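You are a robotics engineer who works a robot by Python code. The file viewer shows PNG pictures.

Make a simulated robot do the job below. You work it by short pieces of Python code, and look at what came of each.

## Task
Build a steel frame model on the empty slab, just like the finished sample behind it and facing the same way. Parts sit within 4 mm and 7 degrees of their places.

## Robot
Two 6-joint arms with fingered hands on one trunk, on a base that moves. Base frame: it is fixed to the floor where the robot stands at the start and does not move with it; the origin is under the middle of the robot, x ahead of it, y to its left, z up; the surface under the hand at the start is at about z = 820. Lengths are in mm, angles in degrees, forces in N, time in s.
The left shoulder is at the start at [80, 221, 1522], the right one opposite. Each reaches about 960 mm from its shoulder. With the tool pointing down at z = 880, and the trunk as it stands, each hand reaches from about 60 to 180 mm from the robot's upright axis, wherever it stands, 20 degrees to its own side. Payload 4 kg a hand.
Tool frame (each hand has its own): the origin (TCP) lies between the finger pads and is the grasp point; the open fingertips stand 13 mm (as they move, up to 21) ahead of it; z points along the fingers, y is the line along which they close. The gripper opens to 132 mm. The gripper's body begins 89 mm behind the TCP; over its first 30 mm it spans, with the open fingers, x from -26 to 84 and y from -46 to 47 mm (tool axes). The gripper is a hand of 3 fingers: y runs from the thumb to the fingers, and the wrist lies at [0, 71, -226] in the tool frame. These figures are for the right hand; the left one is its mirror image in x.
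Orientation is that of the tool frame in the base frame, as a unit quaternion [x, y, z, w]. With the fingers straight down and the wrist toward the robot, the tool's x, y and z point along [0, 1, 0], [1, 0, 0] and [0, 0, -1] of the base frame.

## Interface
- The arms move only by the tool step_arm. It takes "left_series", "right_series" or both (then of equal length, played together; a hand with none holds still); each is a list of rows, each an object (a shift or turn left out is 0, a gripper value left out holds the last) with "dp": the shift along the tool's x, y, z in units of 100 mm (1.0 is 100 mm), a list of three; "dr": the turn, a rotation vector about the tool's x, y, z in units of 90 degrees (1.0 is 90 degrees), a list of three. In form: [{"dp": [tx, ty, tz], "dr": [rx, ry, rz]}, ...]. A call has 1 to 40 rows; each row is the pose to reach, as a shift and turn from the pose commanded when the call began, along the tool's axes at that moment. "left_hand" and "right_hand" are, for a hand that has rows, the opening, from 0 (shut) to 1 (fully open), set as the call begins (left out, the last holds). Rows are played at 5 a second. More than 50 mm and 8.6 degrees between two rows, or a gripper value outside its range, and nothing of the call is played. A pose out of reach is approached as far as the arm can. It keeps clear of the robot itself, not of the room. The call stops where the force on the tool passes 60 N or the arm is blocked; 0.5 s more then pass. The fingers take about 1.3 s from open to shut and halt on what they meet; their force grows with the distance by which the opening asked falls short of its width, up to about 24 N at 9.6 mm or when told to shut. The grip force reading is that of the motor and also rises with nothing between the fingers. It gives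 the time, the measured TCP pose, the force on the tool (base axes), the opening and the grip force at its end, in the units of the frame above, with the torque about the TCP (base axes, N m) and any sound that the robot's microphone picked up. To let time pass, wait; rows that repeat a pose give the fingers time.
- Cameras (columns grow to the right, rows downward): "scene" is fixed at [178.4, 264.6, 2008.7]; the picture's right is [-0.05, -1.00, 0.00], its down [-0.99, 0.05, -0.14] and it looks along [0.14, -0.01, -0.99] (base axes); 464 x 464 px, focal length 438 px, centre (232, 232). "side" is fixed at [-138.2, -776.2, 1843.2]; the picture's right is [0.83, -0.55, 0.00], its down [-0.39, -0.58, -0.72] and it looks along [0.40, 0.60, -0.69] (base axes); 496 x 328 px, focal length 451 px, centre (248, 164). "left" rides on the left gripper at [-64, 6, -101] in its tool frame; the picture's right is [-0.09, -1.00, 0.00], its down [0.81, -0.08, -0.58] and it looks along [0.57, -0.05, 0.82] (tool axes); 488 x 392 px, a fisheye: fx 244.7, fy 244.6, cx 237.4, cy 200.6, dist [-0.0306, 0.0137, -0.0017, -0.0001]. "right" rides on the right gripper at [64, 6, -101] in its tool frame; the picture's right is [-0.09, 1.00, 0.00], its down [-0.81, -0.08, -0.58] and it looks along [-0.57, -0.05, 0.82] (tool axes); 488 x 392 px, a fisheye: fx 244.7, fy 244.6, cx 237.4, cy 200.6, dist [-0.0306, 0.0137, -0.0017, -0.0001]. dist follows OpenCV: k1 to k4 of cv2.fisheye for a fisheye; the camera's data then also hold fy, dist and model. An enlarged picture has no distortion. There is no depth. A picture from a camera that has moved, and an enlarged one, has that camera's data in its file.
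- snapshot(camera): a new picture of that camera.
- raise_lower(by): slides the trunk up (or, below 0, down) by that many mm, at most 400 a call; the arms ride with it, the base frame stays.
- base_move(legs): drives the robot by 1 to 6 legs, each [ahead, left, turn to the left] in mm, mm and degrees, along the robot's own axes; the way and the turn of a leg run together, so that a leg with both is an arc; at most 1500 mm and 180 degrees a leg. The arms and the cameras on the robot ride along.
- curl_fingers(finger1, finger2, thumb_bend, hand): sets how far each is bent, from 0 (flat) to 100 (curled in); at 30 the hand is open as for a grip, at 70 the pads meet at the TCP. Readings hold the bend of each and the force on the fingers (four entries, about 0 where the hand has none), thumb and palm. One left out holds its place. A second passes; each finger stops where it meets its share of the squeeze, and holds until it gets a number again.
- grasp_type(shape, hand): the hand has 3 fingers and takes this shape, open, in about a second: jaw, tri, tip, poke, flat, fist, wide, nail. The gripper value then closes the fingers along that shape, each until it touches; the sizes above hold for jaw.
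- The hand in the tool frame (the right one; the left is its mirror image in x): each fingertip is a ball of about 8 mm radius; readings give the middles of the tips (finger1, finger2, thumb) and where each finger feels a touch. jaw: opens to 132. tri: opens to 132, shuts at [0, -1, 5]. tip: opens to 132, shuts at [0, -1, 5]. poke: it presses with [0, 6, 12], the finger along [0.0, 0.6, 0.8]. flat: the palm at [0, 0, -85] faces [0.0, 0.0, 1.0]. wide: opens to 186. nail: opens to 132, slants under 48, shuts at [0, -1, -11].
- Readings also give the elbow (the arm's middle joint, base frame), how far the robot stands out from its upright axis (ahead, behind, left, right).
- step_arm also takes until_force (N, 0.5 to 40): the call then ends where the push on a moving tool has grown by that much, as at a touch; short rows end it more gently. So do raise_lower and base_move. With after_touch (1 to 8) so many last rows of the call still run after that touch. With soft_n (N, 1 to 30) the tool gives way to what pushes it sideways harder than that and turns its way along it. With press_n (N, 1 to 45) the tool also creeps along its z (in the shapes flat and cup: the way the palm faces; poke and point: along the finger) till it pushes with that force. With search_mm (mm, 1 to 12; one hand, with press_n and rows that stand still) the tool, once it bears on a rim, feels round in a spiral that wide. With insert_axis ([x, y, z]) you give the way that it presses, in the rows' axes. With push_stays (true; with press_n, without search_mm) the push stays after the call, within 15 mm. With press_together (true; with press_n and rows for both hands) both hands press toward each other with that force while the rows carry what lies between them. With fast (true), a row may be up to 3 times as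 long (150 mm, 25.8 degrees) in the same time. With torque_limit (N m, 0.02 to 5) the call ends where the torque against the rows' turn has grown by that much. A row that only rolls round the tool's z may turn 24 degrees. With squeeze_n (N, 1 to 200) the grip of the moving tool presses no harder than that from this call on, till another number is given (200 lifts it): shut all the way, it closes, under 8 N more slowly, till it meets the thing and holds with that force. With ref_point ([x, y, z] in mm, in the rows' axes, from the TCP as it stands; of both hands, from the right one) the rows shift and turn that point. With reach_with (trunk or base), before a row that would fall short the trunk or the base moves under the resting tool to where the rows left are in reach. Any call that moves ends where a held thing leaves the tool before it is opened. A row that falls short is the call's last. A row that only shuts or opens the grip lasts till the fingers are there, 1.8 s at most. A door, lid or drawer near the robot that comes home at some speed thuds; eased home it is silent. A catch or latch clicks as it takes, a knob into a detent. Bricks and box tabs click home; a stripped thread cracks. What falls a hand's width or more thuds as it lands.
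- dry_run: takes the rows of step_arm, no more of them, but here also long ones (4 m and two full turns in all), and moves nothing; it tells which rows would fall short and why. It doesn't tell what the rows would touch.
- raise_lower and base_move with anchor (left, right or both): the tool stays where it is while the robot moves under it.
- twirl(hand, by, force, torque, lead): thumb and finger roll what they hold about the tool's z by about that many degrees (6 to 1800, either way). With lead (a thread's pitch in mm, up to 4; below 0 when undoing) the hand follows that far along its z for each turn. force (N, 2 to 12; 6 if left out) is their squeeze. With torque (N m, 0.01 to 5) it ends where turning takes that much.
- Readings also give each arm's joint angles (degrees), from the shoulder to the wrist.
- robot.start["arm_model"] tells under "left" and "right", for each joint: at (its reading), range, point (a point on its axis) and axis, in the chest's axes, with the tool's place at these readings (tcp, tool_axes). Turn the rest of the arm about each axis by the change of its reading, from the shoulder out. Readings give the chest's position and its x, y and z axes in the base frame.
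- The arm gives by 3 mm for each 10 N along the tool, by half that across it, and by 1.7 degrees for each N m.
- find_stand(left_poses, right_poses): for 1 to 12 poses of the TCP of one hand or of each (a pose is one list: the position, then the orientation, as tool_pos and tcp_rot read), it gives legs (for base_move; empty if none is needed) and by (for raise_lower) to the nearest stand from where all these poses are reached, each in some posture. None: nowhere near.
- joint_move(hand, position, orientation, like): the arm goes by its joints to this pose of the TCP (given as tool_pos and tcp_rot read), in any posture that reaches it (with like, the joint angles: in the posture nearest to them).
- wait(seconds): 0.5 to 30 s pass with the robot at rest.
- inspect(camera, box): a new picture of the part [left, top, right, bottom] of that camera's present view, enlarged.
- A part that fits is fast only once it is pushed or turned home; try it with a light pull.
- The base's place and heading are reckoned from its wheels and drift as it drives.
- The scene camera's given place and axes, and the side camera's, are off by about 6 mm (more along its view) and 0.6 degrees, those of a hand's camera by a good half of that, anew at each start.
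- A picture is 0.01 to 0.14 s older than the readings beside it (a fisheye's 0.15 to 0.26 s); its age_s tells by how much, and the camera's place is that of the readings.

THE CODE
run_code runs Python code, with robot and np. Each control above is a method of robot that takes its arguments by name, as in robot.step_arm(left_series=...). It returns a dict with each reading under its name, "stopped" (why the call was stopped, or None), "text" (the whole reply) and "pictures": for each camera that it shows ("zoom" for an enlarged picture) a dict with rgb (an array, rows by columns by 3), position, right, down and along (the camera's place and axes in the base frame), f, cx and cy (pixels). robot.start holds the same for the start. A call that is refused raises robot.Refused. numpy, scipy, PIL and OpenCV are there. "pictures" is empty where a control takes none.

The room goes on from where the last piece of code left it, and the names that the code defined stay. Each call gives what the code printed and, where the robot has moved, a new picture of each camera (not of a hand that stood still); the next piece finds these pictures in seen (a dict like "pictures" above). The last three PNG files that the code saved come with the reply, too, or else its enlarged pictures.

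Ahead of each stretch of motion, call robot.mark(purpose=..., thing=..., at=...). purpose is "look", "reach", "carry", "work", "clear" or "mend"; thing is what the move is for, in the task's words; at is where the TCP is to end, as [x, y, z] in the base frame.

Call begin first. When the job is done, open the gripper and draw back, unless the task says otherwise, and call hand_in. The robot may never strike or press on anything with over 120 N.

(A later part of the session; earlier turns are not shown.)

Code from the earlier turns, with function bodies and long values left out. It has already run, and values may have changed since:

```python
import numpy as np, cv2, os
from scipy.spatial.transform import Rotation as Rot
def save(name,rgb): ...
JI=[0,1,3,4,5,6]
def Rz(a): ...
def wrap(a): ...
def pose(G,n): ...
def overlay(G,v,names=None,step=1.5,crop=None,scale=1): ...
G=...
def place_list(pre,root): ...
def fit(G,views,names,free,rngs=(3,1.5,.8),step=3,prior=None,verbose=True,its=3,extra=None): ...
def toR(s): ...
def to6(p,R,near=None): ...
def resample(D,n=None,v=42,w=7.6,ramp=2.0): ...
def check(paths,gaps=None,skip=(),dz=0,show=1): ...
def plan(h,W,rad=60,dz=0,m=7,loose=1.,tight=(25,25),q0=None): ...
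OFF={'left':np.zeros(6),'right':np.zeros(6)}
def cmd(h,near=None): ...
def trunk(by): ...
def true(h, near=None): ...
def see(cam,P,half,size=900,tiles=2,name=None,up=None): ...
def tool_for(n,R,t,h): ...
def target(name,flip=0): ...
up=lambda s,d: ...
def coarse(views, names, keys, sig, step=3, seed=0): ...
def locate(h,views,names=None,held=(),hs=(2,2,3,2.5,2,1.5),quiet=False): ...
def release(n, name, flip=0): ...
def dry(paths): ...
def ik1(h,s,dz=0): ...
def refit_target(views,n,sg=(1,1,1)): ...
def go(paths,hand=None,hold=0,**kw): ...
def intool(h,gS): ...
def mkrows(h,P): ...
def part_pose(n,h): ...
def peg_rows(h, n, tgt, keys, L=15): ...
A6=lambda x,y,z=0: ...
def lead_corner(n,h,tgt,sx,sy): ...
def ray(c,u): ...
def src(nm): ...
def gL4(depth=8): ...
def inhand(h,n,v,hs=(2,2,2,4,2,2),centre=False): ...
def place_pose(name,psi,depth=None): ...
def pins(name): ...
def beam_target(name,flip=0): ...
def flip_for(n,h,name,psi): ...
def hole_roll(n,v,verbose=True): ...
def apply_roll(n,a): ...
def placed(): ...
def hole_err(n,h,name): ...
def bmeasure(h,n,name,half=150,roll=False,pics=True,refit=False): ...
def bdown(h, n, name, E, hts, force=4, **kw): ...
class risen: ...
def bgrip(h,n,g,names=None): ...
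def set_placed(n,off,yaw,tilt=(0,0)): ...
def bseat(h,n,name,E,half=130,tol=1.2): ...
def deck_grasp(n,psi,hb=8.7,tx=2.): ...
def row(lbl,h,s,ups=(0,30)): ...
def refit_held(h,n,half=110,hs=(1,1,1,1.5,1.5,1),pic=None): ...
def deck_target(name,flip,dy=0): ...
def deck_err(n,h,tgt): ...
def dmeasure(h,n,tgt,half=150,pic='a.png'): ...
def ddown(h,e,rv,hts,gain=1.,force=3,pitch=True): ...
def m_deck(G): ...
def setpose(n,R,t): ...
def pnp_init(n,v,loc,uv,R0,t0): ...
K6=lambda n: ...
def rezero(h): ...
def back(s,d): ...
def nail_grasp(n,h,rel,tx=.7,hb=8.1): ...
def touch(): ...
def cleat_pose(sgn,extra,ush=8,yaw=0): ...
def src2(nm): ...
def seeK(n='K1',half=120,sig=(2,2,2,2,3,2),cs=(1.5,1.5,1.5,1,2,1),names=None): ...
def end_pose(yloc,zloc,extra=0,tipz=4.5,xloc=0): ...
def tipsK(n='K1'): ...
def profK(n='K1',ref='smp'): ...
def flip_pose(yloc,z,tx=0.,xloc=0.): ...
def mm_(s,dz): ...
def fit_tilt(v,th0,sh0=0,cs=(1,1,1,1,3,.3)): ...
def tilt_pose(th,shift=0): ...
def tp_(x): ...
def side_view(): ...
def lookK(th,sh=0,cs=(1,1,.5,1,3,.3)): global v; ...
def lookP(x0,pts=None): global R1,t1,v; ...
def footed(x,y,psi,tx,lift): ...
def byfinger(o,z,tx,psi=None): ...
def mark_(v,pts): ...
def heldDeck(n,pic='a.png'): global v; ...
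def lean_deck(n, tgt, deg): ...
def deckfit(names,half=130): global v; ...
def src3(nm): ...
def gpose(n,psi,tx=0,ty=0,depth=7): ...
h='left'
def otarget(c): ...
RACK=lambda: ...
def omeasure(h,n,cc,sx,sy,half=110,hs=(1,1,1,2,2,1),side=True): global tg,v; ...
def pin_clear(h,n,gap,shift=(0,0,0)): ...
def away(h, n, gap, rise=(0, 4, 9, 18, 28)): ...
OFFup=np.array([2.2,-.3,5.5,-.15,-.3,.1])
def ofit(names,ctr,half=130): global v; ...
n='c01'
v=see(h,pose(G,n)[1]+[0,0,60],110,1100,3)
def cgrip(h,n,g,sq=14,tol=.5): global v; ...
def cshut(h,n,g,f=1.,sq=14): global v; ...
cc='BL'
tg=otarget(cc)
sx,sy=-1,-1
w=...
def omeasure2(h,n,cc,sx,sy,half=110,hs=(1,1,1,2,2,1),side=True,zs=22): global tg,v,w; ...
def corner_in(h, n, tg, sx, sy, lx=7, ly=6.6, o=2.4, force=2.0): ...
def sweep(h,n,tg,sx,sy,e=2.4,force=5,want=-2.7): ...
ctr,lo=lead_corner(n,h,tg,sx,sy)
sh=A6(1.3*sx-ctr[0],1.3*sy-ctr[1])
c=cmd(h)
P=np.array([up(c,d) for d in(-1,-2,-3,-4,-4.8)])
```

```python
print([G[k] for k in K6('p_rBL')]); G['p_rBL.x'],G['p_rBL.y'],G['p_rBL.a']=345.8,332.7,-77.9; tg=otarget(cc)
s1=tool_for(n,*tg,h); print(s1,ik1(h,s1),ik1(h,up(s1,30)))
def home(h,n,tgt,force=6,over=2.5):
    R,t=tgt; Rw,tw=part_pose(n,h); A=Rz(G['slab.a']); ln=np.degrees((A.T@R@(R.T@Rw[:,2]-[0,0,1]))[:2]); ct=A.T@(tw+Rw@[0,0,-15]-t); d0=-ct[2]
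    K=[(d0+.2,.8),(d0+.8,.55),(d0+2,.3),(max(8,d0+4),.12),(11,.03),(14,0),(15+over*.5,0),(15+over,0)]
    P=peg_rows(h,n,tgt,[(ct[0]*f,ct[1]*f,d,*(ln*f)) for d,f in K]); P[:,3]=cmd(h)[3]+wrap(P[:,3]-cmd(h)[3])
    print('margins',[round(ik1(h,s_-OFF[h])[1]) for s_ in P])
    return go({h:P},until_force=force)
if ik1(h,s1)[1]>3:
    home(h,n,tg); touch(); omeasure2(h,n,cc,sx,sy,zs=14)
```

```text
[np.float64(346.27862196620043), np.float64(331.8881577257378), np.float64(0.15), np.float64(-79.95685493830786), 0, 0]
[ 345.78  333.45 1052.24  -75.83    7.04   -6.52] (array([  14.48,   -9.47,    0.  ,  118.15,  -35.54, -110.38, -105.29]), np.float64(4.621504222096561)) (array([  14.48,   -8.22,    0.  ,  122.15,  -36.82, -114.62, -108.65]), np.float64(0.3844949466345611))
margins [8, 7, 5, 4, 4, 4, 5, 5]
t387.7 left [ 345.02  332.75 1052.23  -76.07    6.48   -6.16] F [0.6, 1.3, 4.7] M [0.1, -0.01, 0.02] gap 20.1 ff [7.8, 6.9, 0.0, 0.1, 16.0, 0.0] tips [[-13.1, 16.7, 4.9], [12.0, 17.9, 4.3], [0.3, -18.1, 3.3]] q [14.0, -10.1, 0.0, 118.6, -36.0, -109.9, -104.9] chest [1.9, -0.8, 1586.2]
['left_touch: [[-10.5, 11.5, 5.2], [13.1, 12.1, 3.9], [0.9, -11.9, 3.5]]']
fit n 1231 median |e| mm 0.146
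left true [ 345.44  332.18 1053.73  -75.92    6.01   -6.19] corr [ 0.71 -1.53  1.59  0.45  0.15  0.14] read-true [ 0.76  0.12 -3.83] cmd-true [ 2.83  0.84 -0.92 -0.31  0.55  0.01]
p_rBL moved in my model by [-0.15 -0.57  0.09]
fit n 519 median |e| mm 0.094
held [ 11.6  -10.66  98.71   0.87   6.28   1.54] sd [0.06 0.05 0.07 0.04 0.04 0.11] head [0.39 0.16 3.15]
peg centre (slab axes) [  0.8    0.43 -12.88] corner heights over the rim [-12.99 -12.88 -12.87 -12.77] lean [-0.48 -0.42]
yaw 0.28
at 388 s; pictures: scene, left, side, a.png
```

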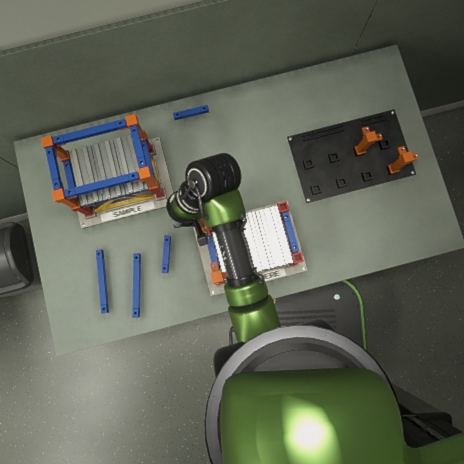

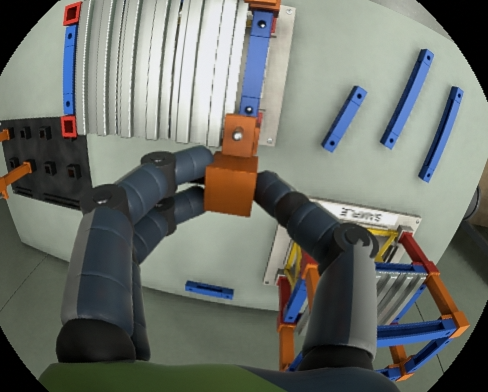

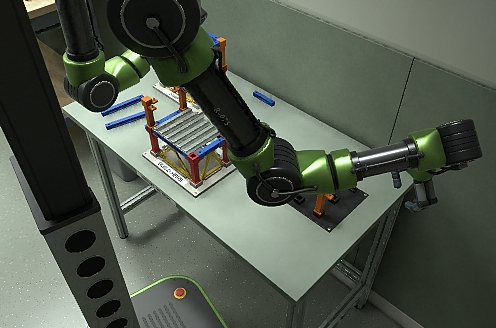

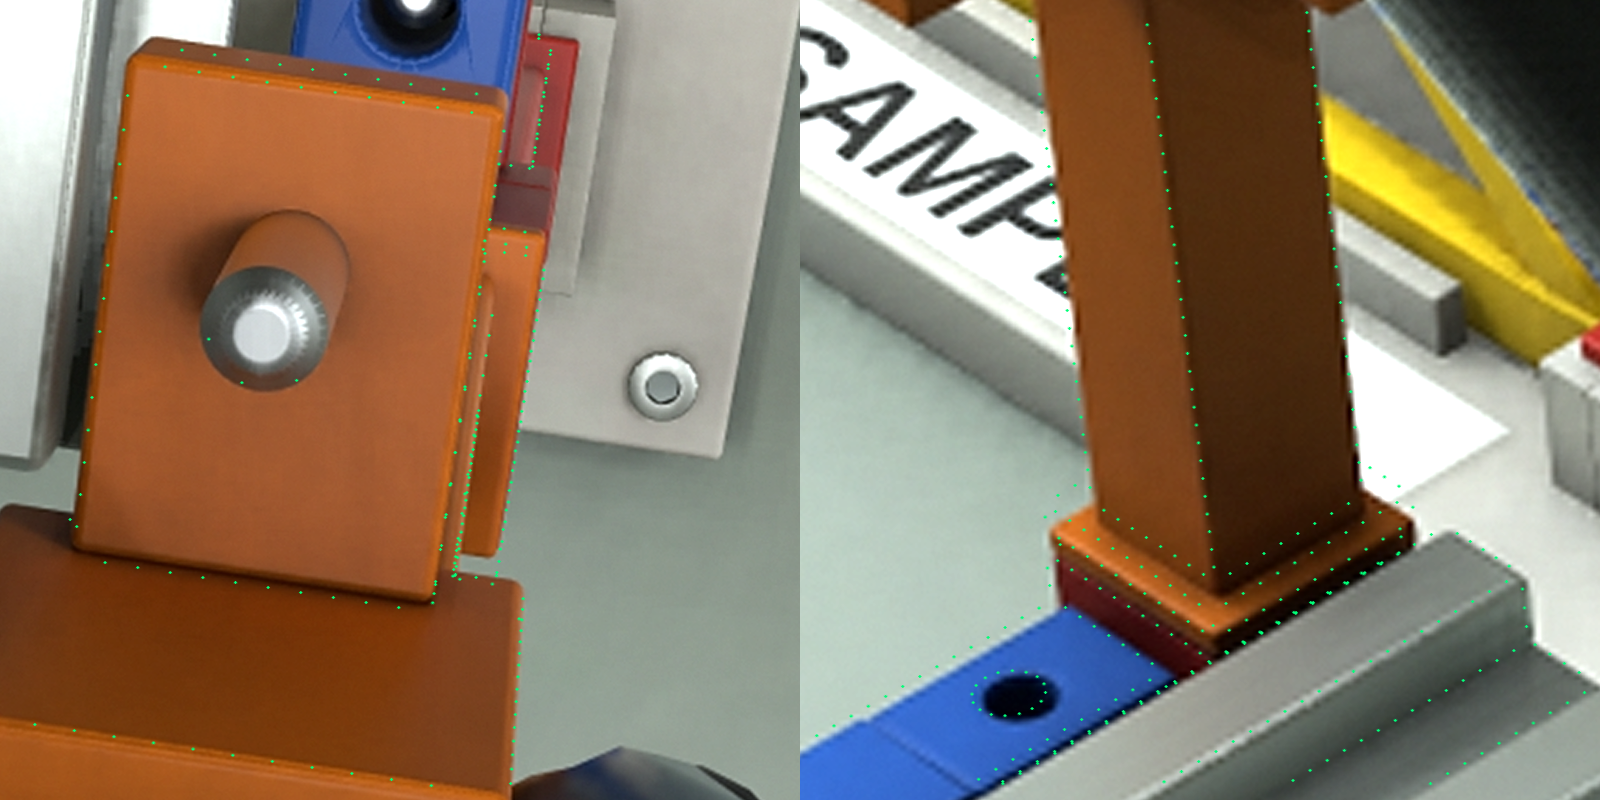

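```python
print(pin_clear(h,n,27))
P0=away(h,n,27,rise=(0,4,9,18,28)); P0=np.r_[P0,[up(P0[-1],9)]]; P0[3:,5]+=[1,2.5,4]
print([round(ik1(h,x-OFFup)[1],1) for x in P0])
Rw,tw=part_pose(n,h); release(n,'oBL'); G['p_oBL.z']=.15
robot.mark(purpose='clear',thing='back-left upper column',at=[float(x) for x in (P0[-1]-OFFup)[:3]])
go({h:P0},hand={h:27/132}); touch()
def frame_fit(ctr,half=170,names=None,ref=('slab','smp'),side=True):
    global v,w
    v=see(h,ctr,half,1500,3); locate(h,[v],names=list(ref)+['p_yF','p_yR']); vs=[v]
    if side: w=see('side',np.array([G['slab.x'],G['slab.y'],940]),170,1200,2); vs.append(w)
    for n_ in names or [p for p in placed() if p[2]!='y']:
        k,x,y,a,z=place_list('','slab')[n_[2:]]; col=k in('red','org')
        ks=[n_+'.'+q for q in(('x','y','a','rx','ry') if col else ('x','y','a'))]
        sg=dict(x=.4 if k=='red' else 1,y=.4 if k=='red' else 1,a=1,rx=.5,ry=.5)
        try:
            if k!='red': coarse(vs,[n_],ks[:3],(.7,.7,.5),step=2)
            fit(G,vs,[n_],ks,rngs=(1.2,.7,.5),step=1.5,prior={q:(G[q],sg[q.split('.')[1]]) for q in ks},verbose=False)
        except Exception as ex: print(n_,'not seen'); continue
        R,t=pose(G,n_); A=Rz(G['slab.a']); t0=target(n_[2:])[1]
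        print(n_,'off',np.round(A.T@(t-t0),2),('head off %s'%np.round(A.T@(t+R@[0,0,G['cT']]-t0-[0,0,G['cT']]),2)) if col else '','yaw %.2f'%(wrap(2*(G[n_+'.a']-a))/2))
    save('a.png',overlay(G,v,list(ref)+placed(),step=4))
    if side: save('b.png',overlay(G,w,['slab']+placed(),step=5))
frame_fit(target('oBL')[1]+[-20,-30,20])
```

```text
[np.float64(2.4), np.float64(15.5)]
[np.float64(5.6), np.float64(5.0), np.float64(4.3), np.float64(3.8), np.float64(3.5), np.float64(3.3)]
t390.5 left [ 344.82  332.37 1084.88  -75.96    6.71   -2.34] F [0.0, -0.3, 0.5] M [0.01, 0.02, -0.02] gap 26.8 ff [0.1, 0.0, 0.0, 0.0, 0.1, 0.0] tips [[-12.6, 22.2, 5.8], [11.8, 21.3, 4.7], [0.2, -21.4, 4.3]] q [14.0, -11.1, 0.0, 125.4, -36.3, -111.8, -105.8] chest [2.2, -0.7, 1586.1]
[]
fit n 709 median |e| mm 0.126
left true [ 345.7   330.72 1082.36  -76.07    6.66   -2.48] corr [ 1.13 -1.53 -2.36  0.01  0.15 -0.13] read-true [0.3  0.28 1.54] cmd-true [ 2.99  2.4   7.4  -0.16 -0.1   0.3 ]
p_rFL off [-0.27  0.06  0.15] head off [-0.29 -0.37  0.15] yaw -0.54
p_rBL off [-0.41 -0.29  0.15] head off [-0.4  -1.33  0.14] yaw 0.15
p_rFR off [-0.02  0.22  0.15] head off [0.04 0.   0.15] yaw -0.67
p_rBR off [ 0.31 -0.11  0.15] head off [0.07 0.56 0.15] yaw 0.21
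p_1B off [ 0.65 -0.19  0.06]  yaw -0.13
p_1F off [-0.09 -0.14  0.35]  yaw -0.04
p_1L off [-0.22 -1.04  0.  ]  yaw -0.10
p_1R off [ 0.51 -0.56  0.04]  yaw -0.27
p_kR off [-0.28  0.12  0.  ]  yaw -0.09
p_kM off [0.27 0.21 0.  ]  yaw -0.09
p_kL off [0.71 1.03 0.  ]  yaw -0.24
p_oFL off [-0.54 -0.52  0.13] head off [-0.5  -0.76  0.13] yaw 0.15
p_oBL off [-0.45 -0.86  0.15] head off [-1.28 -1.7   0.14] yaw 0.14
at 391 s; pictures: scene, left, side, a.png, b.png
```

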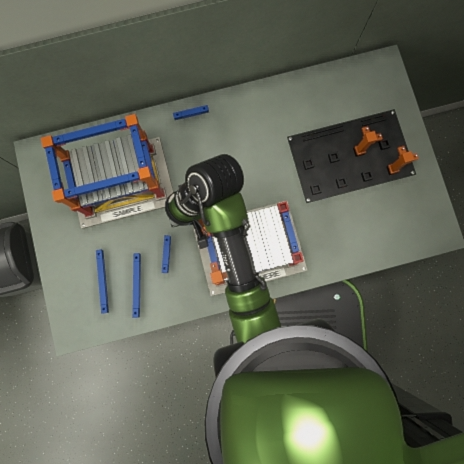

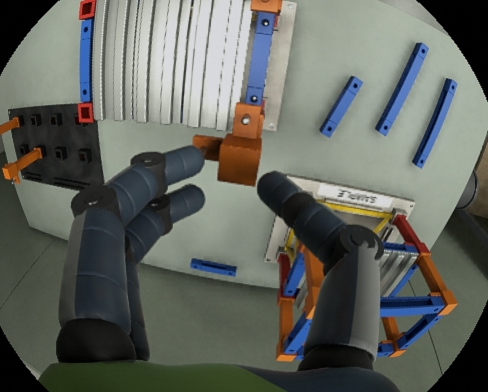

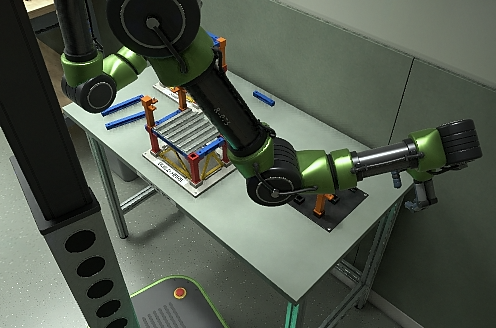

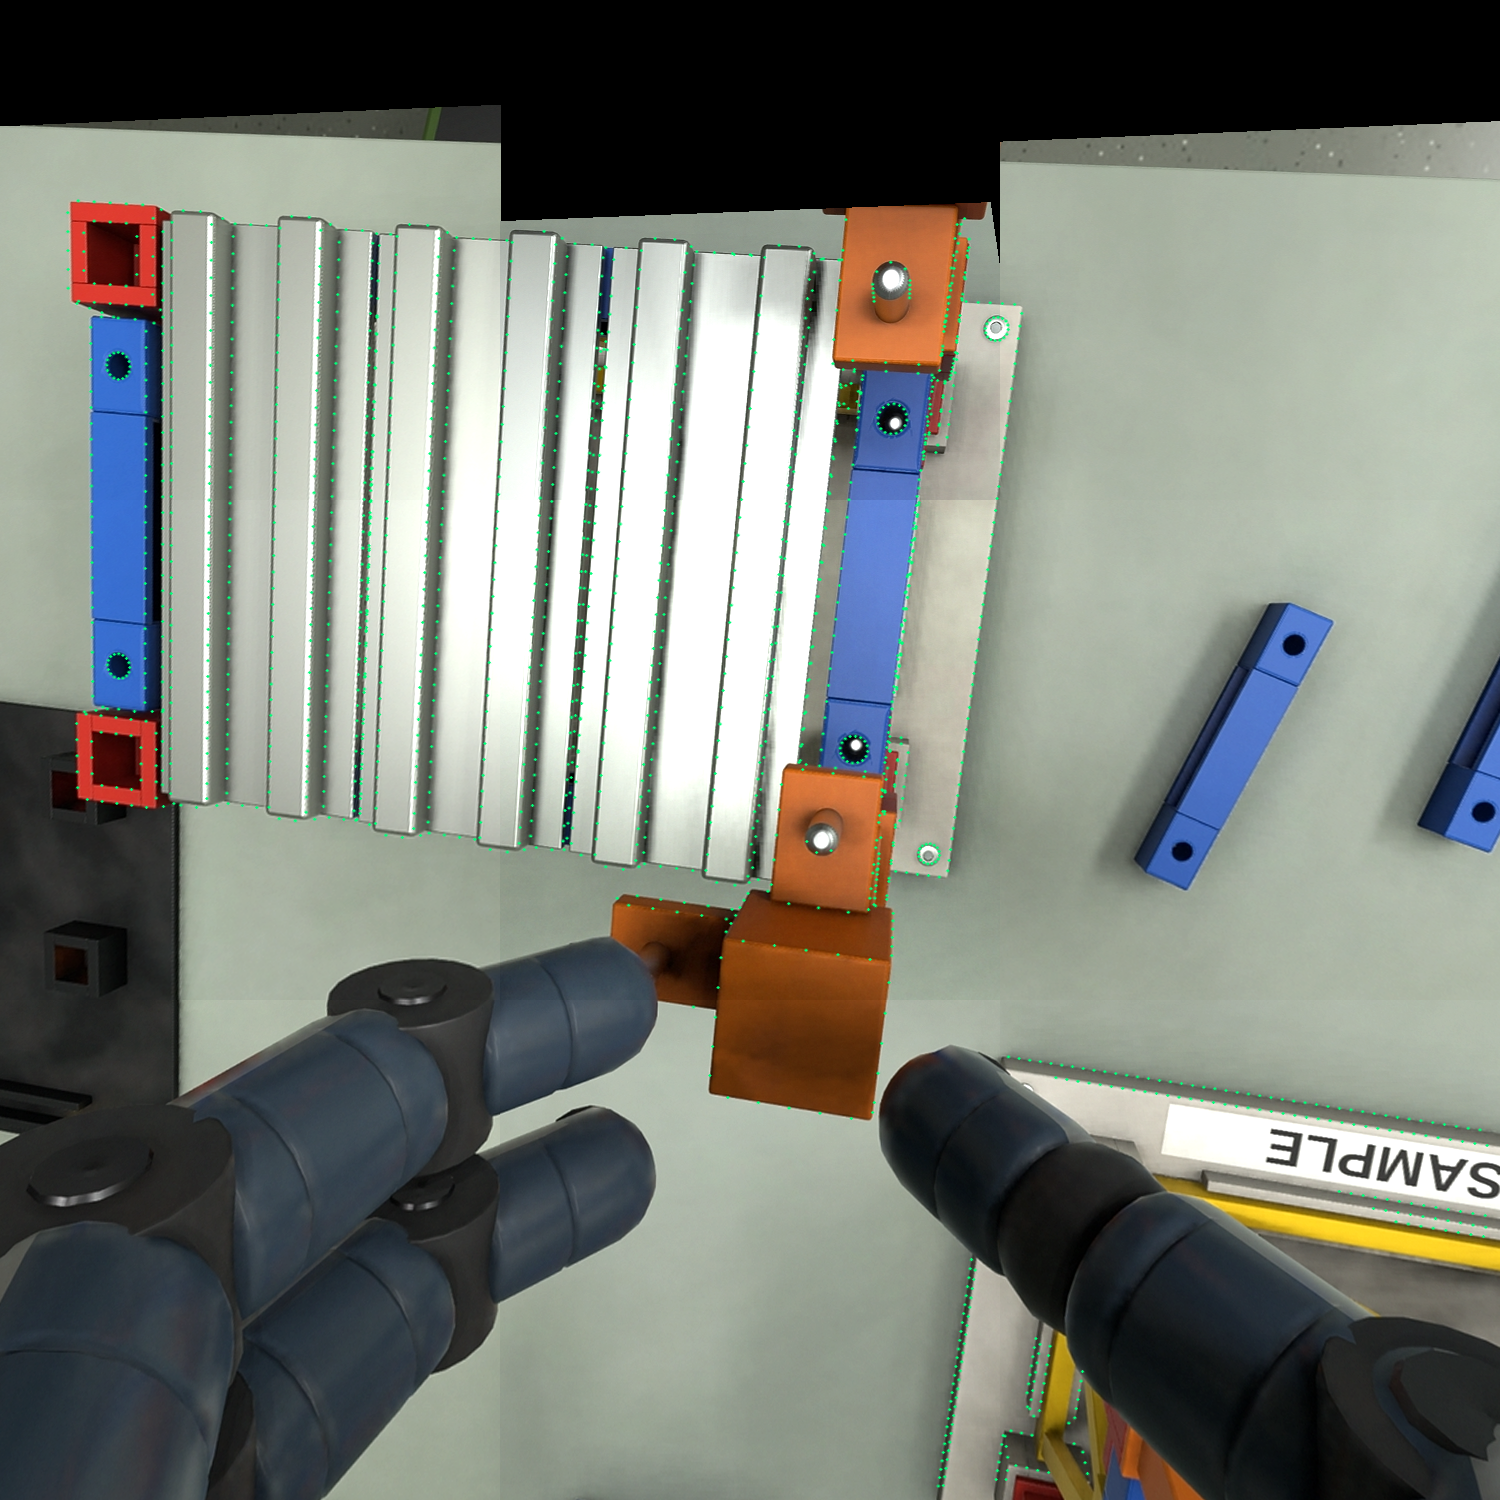

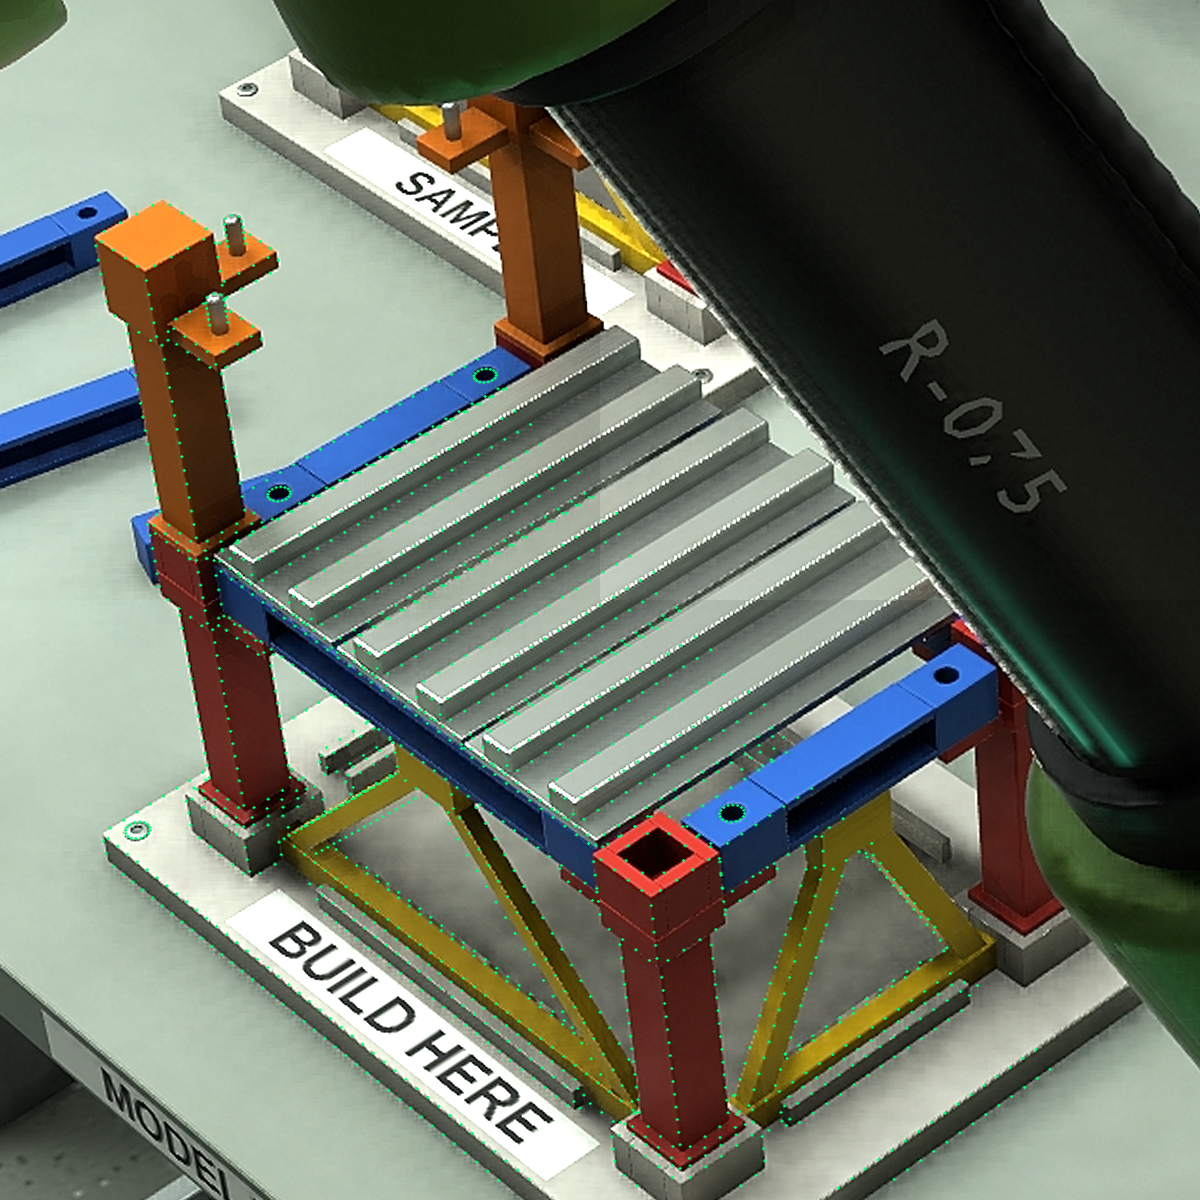

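```python
n='c12'
for dz in(-70,-80,-90):
    for tx in(2,5):
        g=gpose(n,-77.6,tx,depth=7.8); print(dz,tx,[ (round(ik1(h,up(g,u),dz)[1],1)) for u in(0,12,24)],None if ik1(h,g,dz)[0] is None else np.round(ik1(h,g,dz)[0][JI]))
for tx in(2,5):
    s_=place_pose('oBR',102.2); s_[4]=tx
    for lx,ly in((0,0),(7,7),(7,-7),(-7,7),(-7,-7)):
        R=Rot.from_rotvec(Rz(12.2)@np.radians([-ly,lx,0])).as_matrix(); t0=target('oBR')[1]-[0,0,15]
        x=to6(t0+R@(s_[:3]-t0)+[0,0,24 if lx else 0],R@toR(s_),102); print(tx,lx,ly,np.round(x),round(ik1(h,x)[1],1))
```

```text
-70 2 [np.float64(10.5), np.float64(6.9), np.float64(4.0)] [ -37.   48.   27.  -24. -105.  -40.]
-70 5 [np.float64(8.8), np.float64(6.1), np.float64(3.6)] [ -37.   44.   36.  -23. -106.  -42.]
-80 2 [np.float64(7.4), np.float64(4.4), np.float64(1.8)] [ -37.   46.   32.  -25. -108.  -42.]
-80 5 [np.float64(6.5), np.float64(4.0), np.float64(1.7)] [ -37.   43.   39.  -23. -109.  -43.]
-90 2 [np.float64(4.9), np.float64(2.3), np.float64(-0.1)] [ -37.   45.   36.  -25. -110.  -43.]
-90 5 [np.float64(4.4), np.float64(2.0), np.float64(-0.1)] [ -37.   42.   42.  -24. -111.  -44.]
2 0 0 [ 388.  138. 1053.  102.    2.    0.] 19.1
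2 7 7 [ 399.  155. 1075.  102.   -5.    7.] 10.8
2 7 -7 [ 405.  127. 1075.  102.    9.    7.] 10.7
2 -7 7 [ 371.  149. 1075.  102.   -5.   -7.] 12.5
2 -7 -7 [ 377.  121. 1075.  103.    9.   -7.] 20.1
5 0 0 [ 388.  138. 1053.  102.    5.    0.] 19.8
5 7 7 [ 399.  155. 1075.  102.   -2.    7.] 10.3
5 7 -7 [ 405.  127. 1075.  101.   12.    7.] 9.7
5 -7 7 [ 371.  149. 1075.  102.   -2.   -7.] 15.2
5 -7 -7 [ 377.  121. 1075.  103.   12.   -7.] 20.7
at 391 s; pictures: none, as the robot has not moved
```

```python
DZ=72; g=gpose(n,G[n+'.a']-90,5,depth=7.8); hv=up(g,26+DZ); hv[4]+=2; s=true(h)
W=[s,np.array([420,190,1080,-100,3,5]),np.array([510,10,1052,-100,4,8]),hv]
D=plan(h,W,rad=80,m=6); P=resample(D,ramp=2,v=44); check({h:P},{h:35},show=1); check({h:up(hv,-DZ)[None]},{h:35},dz=-DZ,show=1)
u=np.linspace(0,1,len(P))[:,None]; Pc=P+OFF[h]*(1-u)+np.array([.5,-.3,4,-.2,-.2,.1])*u
dry({h:Pc})
```

```text
0 | l [ 350  322 1082  -78    6   -2] q[  12  -11  125  -36 -112 -105] m  3   12 p_oBL | arms 302
 1 | l [ 364  296 1081  -83    6    0] q[   6  -11  125  -37 -111 -103] m  4   12 p_oBL | arms 302
 2 | l [ 383  263 1081  -89    5    2] q[  -2  -11  124  -37 -109 -101] m  6   35 p_oBL | arms 302
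 3 | l [ 401  227 1079  -96    4    4] q[  -9  -10  123  -38 -107  -99] m  8   67 p_oBL | arms 302
 4 | l [ 418  190 1077 -101    3    5] q[ -15   -8  120  -39 -106  -97] m  9   98 p_oBL | arms 302
 5 | l [ 436  153 1074 -105    3    6] q[ -20   -5  117  -39 -106  -95] m  9  109 p_kR | arms 302
 6 | l [ 453  117 1069 -107    3    7] q[ -25   -1  112  -39 -106  -92] m  9  113 p_rBR | arms 283
 7 | l [ 471   81 1063 -107    3    8] q[ -28    3  106  -39 -106  -88] m  9  126 p_rBR | arms 261
 8 | l [ 491   45 1058 -106    4    8] q[ -31    8  100  -39 -106  -83] m  9  140 p_oFL | arms 244
 9 | l [ 511   10 1051 -103    5    8] q[ -33   13   92  -37 -107  -77] m  8  124 c12 | arms 231
10 | l [ 531  -25 1045  -98    6    7] q[ -35   20   81  -35 -109  -69] m  6  100 c12 | arms 216
11 | l [ 547  -56 1040  -91    7    5] q[ -35   27   70  -31 -110  -61] m  5   87 c12 | arms 204
12 | l [ 552  -75 1038  -84    7    2] q[ -36   33   60  -28 -112  -54] m  3   85 c12 | arms 182
13 | l [ 557  -90 1038  -79    7    0] q[ -36   38   52  -24 -113  -48] m  2   83 c12 | arms 168
14 | l [ 562  -98 1038  -78    7    0] q[ -36   40   48  -23 -112  -46] m  3   81 c12 | arms 163
{'left m': (1.9, 13), 'left': (11.6, 'p_oBL', 1), 'arms': (163, 14)}
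 0 | l [562 -98 966 -78   7   0] q[ -36   40   48  -23 -112  -46] m  3   13 c12 | r [ 543 -402 1005 -103    0    0] q[  29   22   83   42 -112   88] m  3  160 c03 | arms 163
{'left m': (2.9, 0), 'left': (12.8, 'c12', 0), 'right m': (3.2, 0), 'right': (160.2, 'c03', 0), 'arms': (163, 0)}
['every row is in reach']
at 391 s; pictures: scene, side
```

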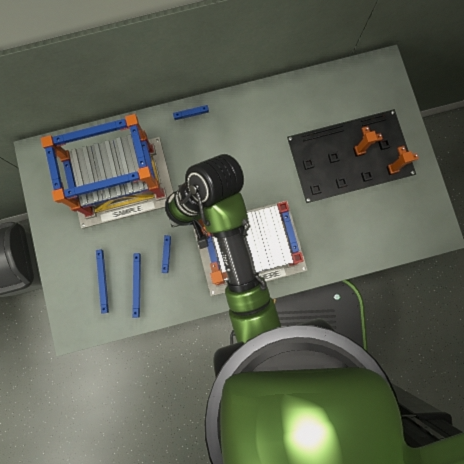

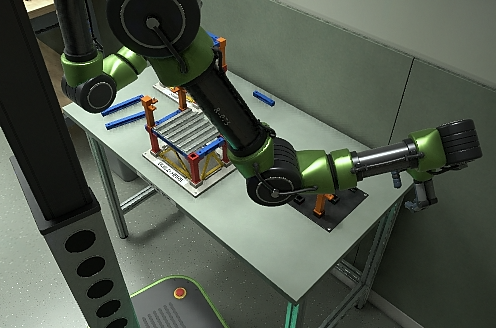

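```python
robot.mark(purpose='reach',thing='back-right upper column',at=[float(x) for x in g[:3]])
go({h:Pc},hand={h:35/132})
v=see(h,pose(G,n)[1]+[0,0,50],150,1200,3); locate(h,[v],names=RACK()); intool(h,up(g,26+DZ))
if abs(true(h)[2]-hv[2])<7:
    trunk(-DZ)
    v=see(h,pose(G,n)[1]+[0,0,50],130,1200,3); locate(h,[v],names=RACK()); refit_target([v],n); g=gpose(n,G[n+'.a']-90,5,depth=7.8); intool(h,up(g,26))
    save('a.png',overlay(G,v,RACK(),step=4))
```

```text
t394.7 left [ 559.58  -96.71 1039.89  -77.65    7.02   -0.12] F [-0.1, 0.2, -0.2] M [-0.01, 0.0, -0.01] gap 34.7 ff [0.0, 0.1, 0.1, 0.0, 0.1, 0.0] tips [[-12.2, 26.1, 5.3], [12.4, 25.0, 4.6], [-0.2, -26.1, 3.6]] q [-36.3, 38.3, 0.0, 51.3, -23.1, -113.6, -46.3] chest [4.9, -2.6, 1584.8]
fit n 1428 median |e| mm 0.102
left true [ 560.76  -96.85 1039.66  -77.7     7.02    0.05] corr [ 0.88 -0.16 -0.42  0.03 -0.17 -0.03] read-true [-0.36  1.25 -0.36] cmd-true [ 1.62 -1.25  2.48 -0.12 -0.22  0.05]
tool off by (tool axes) [-0.89 -1.03 -1.62] [-0.08  2.02  0.05]
t396.1 left [560.17 -97.39 968.59 -77.75   7.14  -0.04] F [-0.2, -1.0, 0.1] M [-0.02, 0.02, 0.02] gap 34.7 ff [0.0, 0.1, 0.1, 0.1, 0.0, 0.1] tips [[-12.2, 26.1, 5.3], [12.4, 25.0, 4.6], [-0.2, -26.1, 3.6]] q [-36.2, 38.3, 0.0, 51.1, -23.1, -113.4, -46.2] chest [4.0, -2.2, 1515.2]
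t396.1 right [ 542.58 -403.69 1003.72 -103.     -0.22    0.  ] F [0.3, -0.9, -0.8] M [-0.02, 0.01, -0.01] gap 42.3 ff [0.0, 0.1, 0.1, 0.0, 0.0, 0.1] tips [[12.0, 29.8, -11.0], [-11.5, 28.7, -11.2], [0.0, -30.8, -11.5]] q [29.5, 20.7, 0.0, 84.5, 42.1, -112.2, 87.5] chest [4.0, -2.2, 1515.2]
trunk moved -69.59999999999991
fit n 1241 median |e| mm 0.137
left true [560.71 -96.28 970.02 -77.7    7.02   0.04] corr [ 0.46  0.82  1.35  0.13 -0.05  0.06] read-true [ 0.69 -0.92 -1.02] cmd-true [ 1.66 -1.83  0.12 -0.12 -0.22  0.06]
c12 moved in my model by [ 0.    0.06 -0.14]
tool off by (tool axes) [-0.83 -1.33 -4.01] [0.06 2.02 0.04]
at 396 s; pictures: scene, right, left, side, a.png
```

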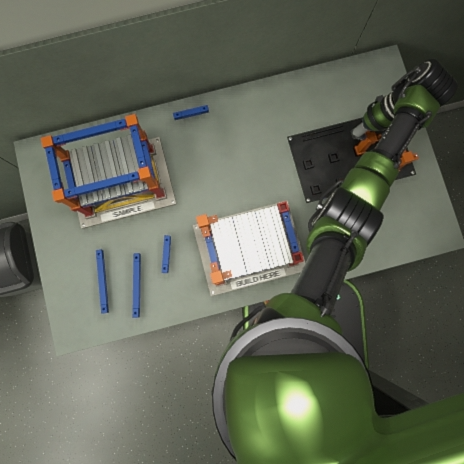

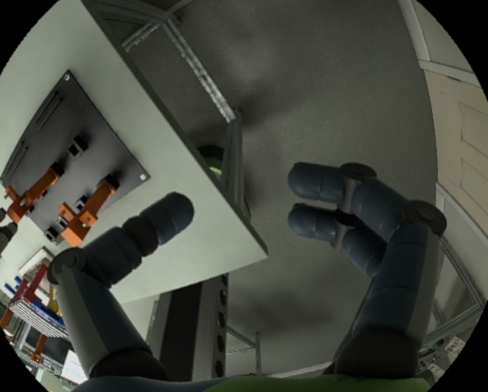

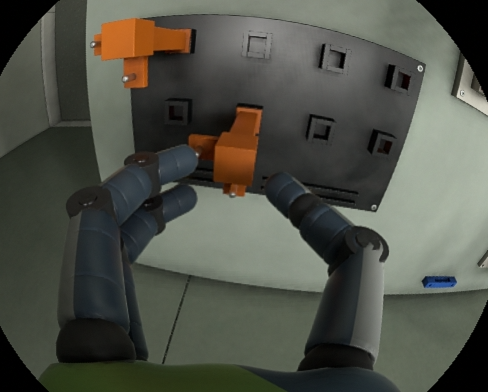

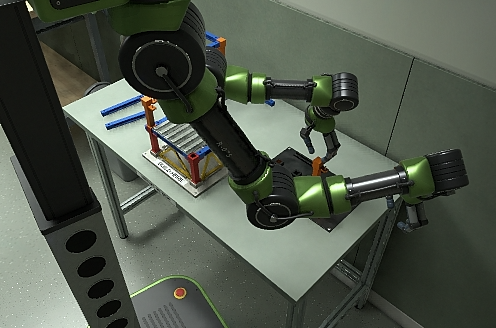

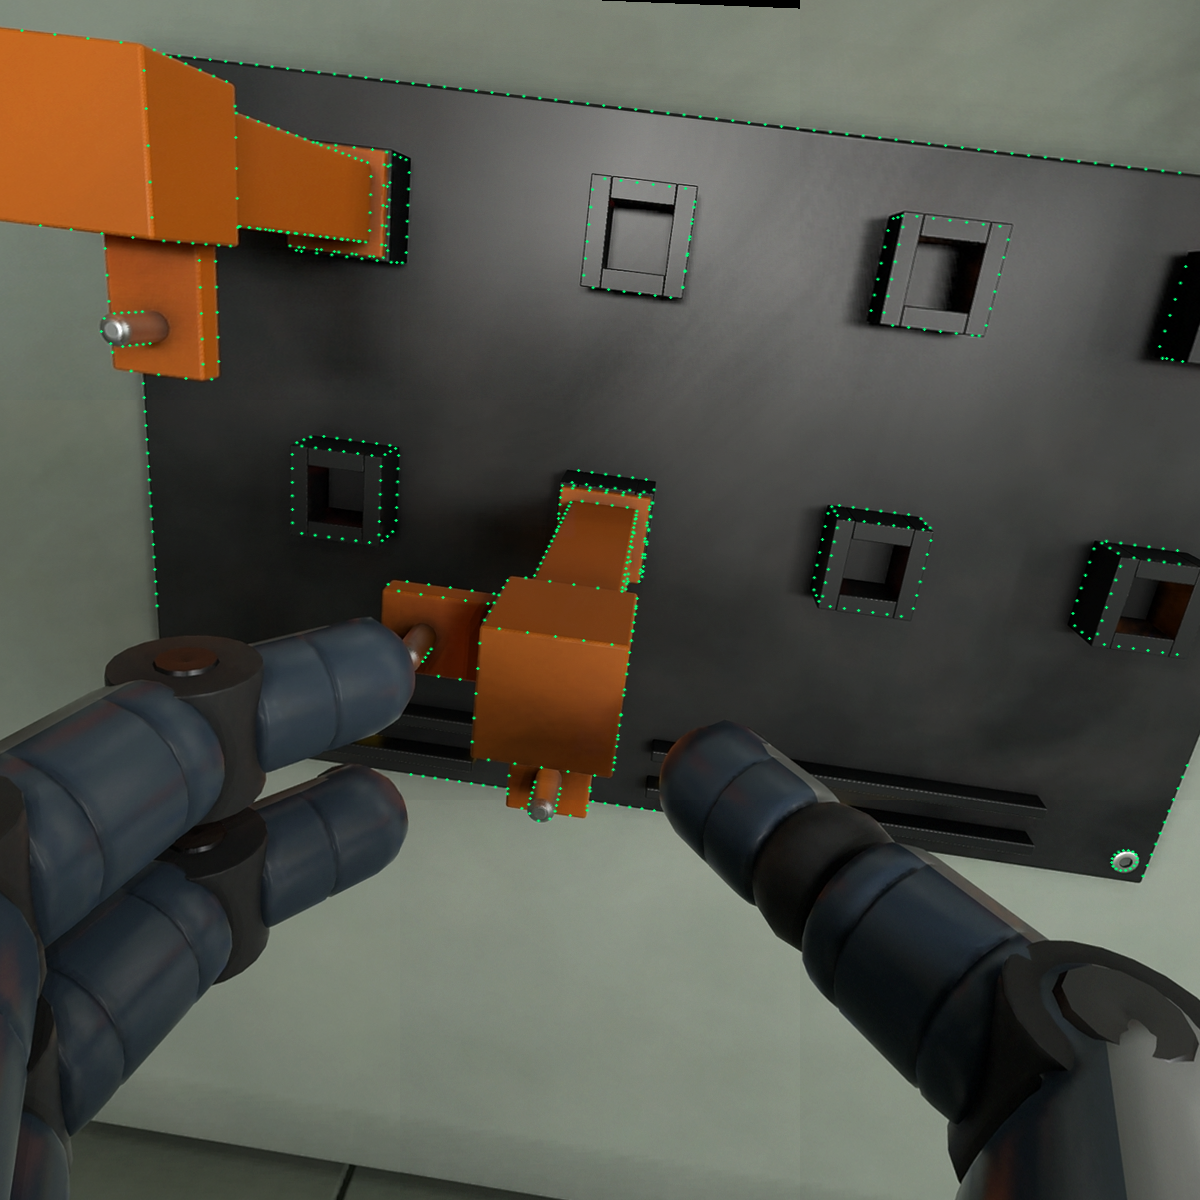

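```python
P=np.array([up(g,d)+[0,0,0,0,t_,0] for d,t_ in((26,1.6),(20,.8),(15,.2),(12,0))])+OFF[h]
go({h:P}); v=see(h,pose(G,n)[1]+[0,0,60],110,1100,3); locate(h,[v],names=RACK()); e=intool(h,up(g,12))
cgrip(h,n,g); save('a.png',overlay(G,v,RACK(),step=4))
```

```text
t397.3 left [561.53 -97.01 951.46 -77.69   5.     0.  ] F [-0.9, -0.2, -0.7] M [0.01, 0.01, 0.0] gap 34.7 ff [0.1, 0.0, 0.0, 0.0, 0.0, 0.0] tips [[-12.2, 26.1, 5.3], [12.4, 25.0, 4.6], [-0.2, -26.1, 3.6]] q [-36.8, 41.6, 0.0, 41.8, -23.6, -109.6, -43.7] chest [3.7, -2.1, 1515.3]
fit n 982 median |e| mm 0.170
left true [562.42 -97.37 951.53 -77.75   4.92   0.01] corr [ 0.89 -0.43  0.06  0.08  0.   -0.06] read-true [ 1.58 -0.23 -1.63] cmd-true [ 1.12 -2.2   0.73 -0.12 -0.14  0.05]
tool off by (tool axes) [ 0.61 -0.3   0.59] [ 0.01 -0.08  0.01]
t398.6 left [560.25 -98.35 938.6  -77.58   4.93   0.04] F [-0.7, 0.5, 0.1] M [0.04, 0.05, -0.02] gap 34.7 ff [0.0, 0.1, 0.0, 0.0, 0.1, 0.0] tips [[-12.2, 26.1, 5.3], [12.4, 25.0, 4.6], [-0.2, -26.1, 3.6]] q [-36.9, 42.1, 0.0, 38.7, -23.2, -107.3, -42.6] chest [3.6, -2.1, 1515.3]
[]
fit n 844 median |e| mm 0.138
left true [561.14 -97.45 940.1  -77.68   4.88   0.07] corr [ 0.83  0.91  1.46  0.05 -0.02 -0.1 ] read-true [ 0.76  0.85 -1.7 ] cmd-true [ 1.86 -2.49  0.78 -0.2  -0.02 -0.02]
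tool off by (tool axes) [-0.66 -0.45  0.01] [ 0.08 -0.12  0.07]
column centre in tool [0.66 0.52 3.7 ]
at 399 s; pictures: scene, left, side, a.png
```

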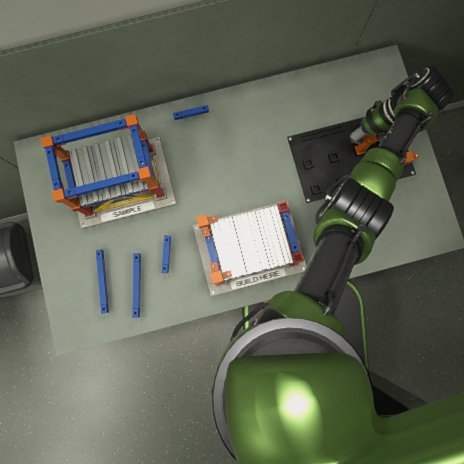

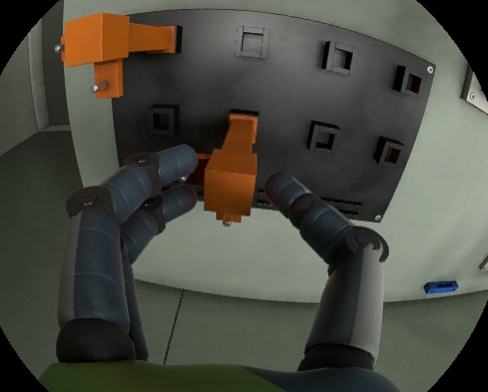

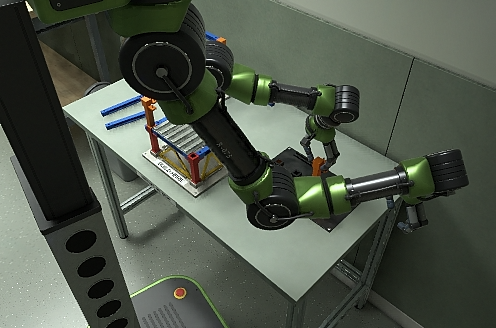

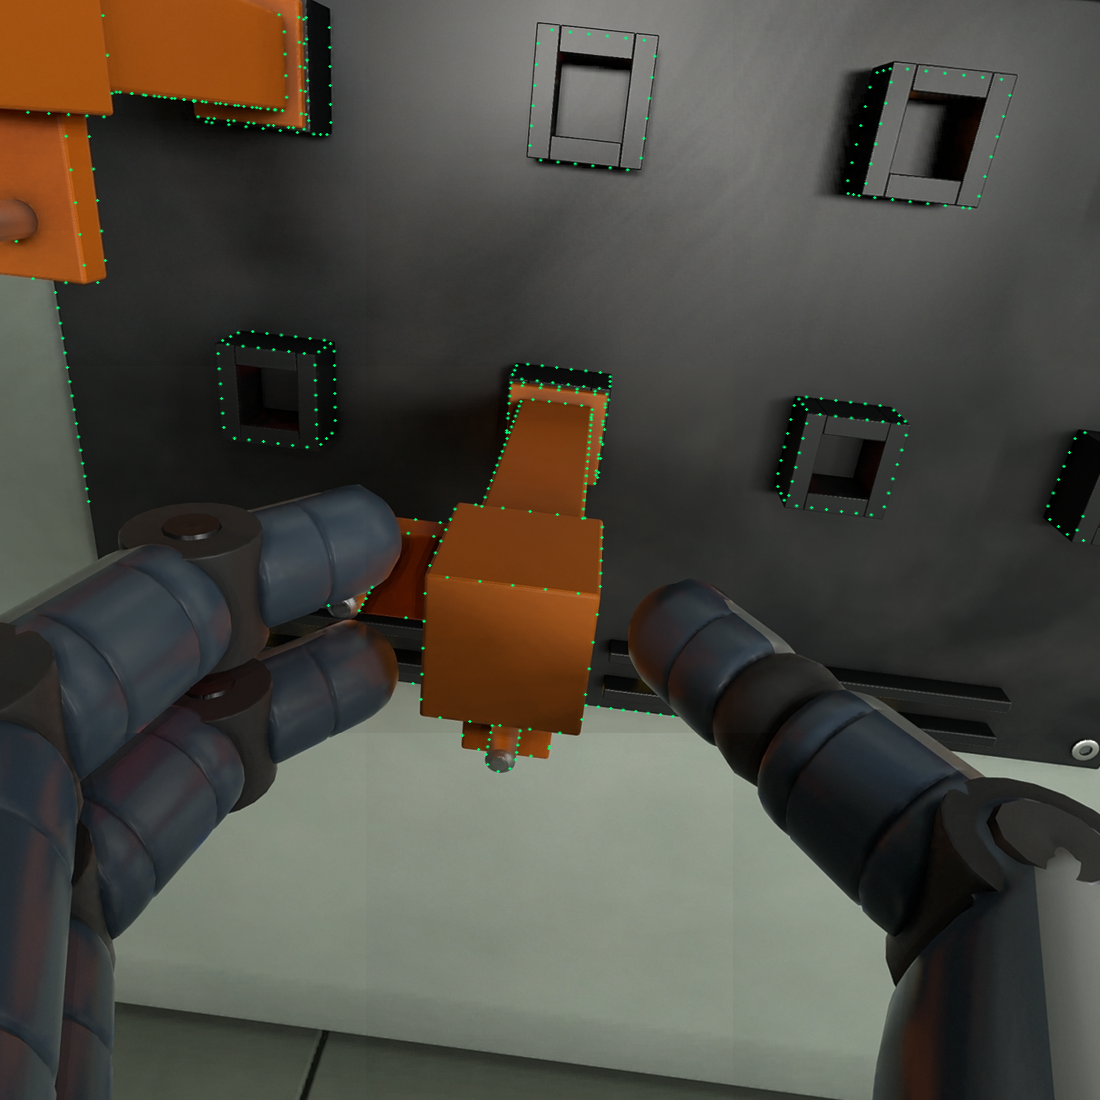

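```python
cshut(h,n,g,1.1)
```

```text
t400.3 left [562.53 -98.72 938.76 -77.7    5.    -0.  ] F [0.6, 0.3, 0.0] M [-0.01, 0.0, -0.02] gap 20.3 ff [6.7, 7.2, 0.0, 0.0, 13.9, 0.0] tips [[-12.4, 18.2, 4.5], [12.4, 18.2, 4.7], [-0.9, -18.5, 2.7]] q [-36.8, 42.6, 0.0, 37.8, -23.2, -106.8, -42.4] chest [3.8, -2.1, 1515.2]
['left_touch: [[-11.5, 12.5, 4.9], [11.5, 12.2, 4.9], [-0.6, -12.1, 3.5]]']
fit n 601 median |e| mm 0.176
left true [562.53 -97.7  938.67 -77.69   4.92  -0.02] corr [ 0.07  0.89 -0.06  0.07  0.03  0.01] read-true [ 0.27 -0.8  -0.77] cmd-true [ 1.28 -2.56  2.25 -0.2  -0.06  0.07]
in hand [-0.62 -8.2  98.7 ]
fit n 310 median |e| mm 0.061
held [-1.26 -8.76 97.48  0.58 -0.35 -0.22] head [-0.68  0.53  1.1 ]
at 400 s; pictures: scene, left, side, a.png
```

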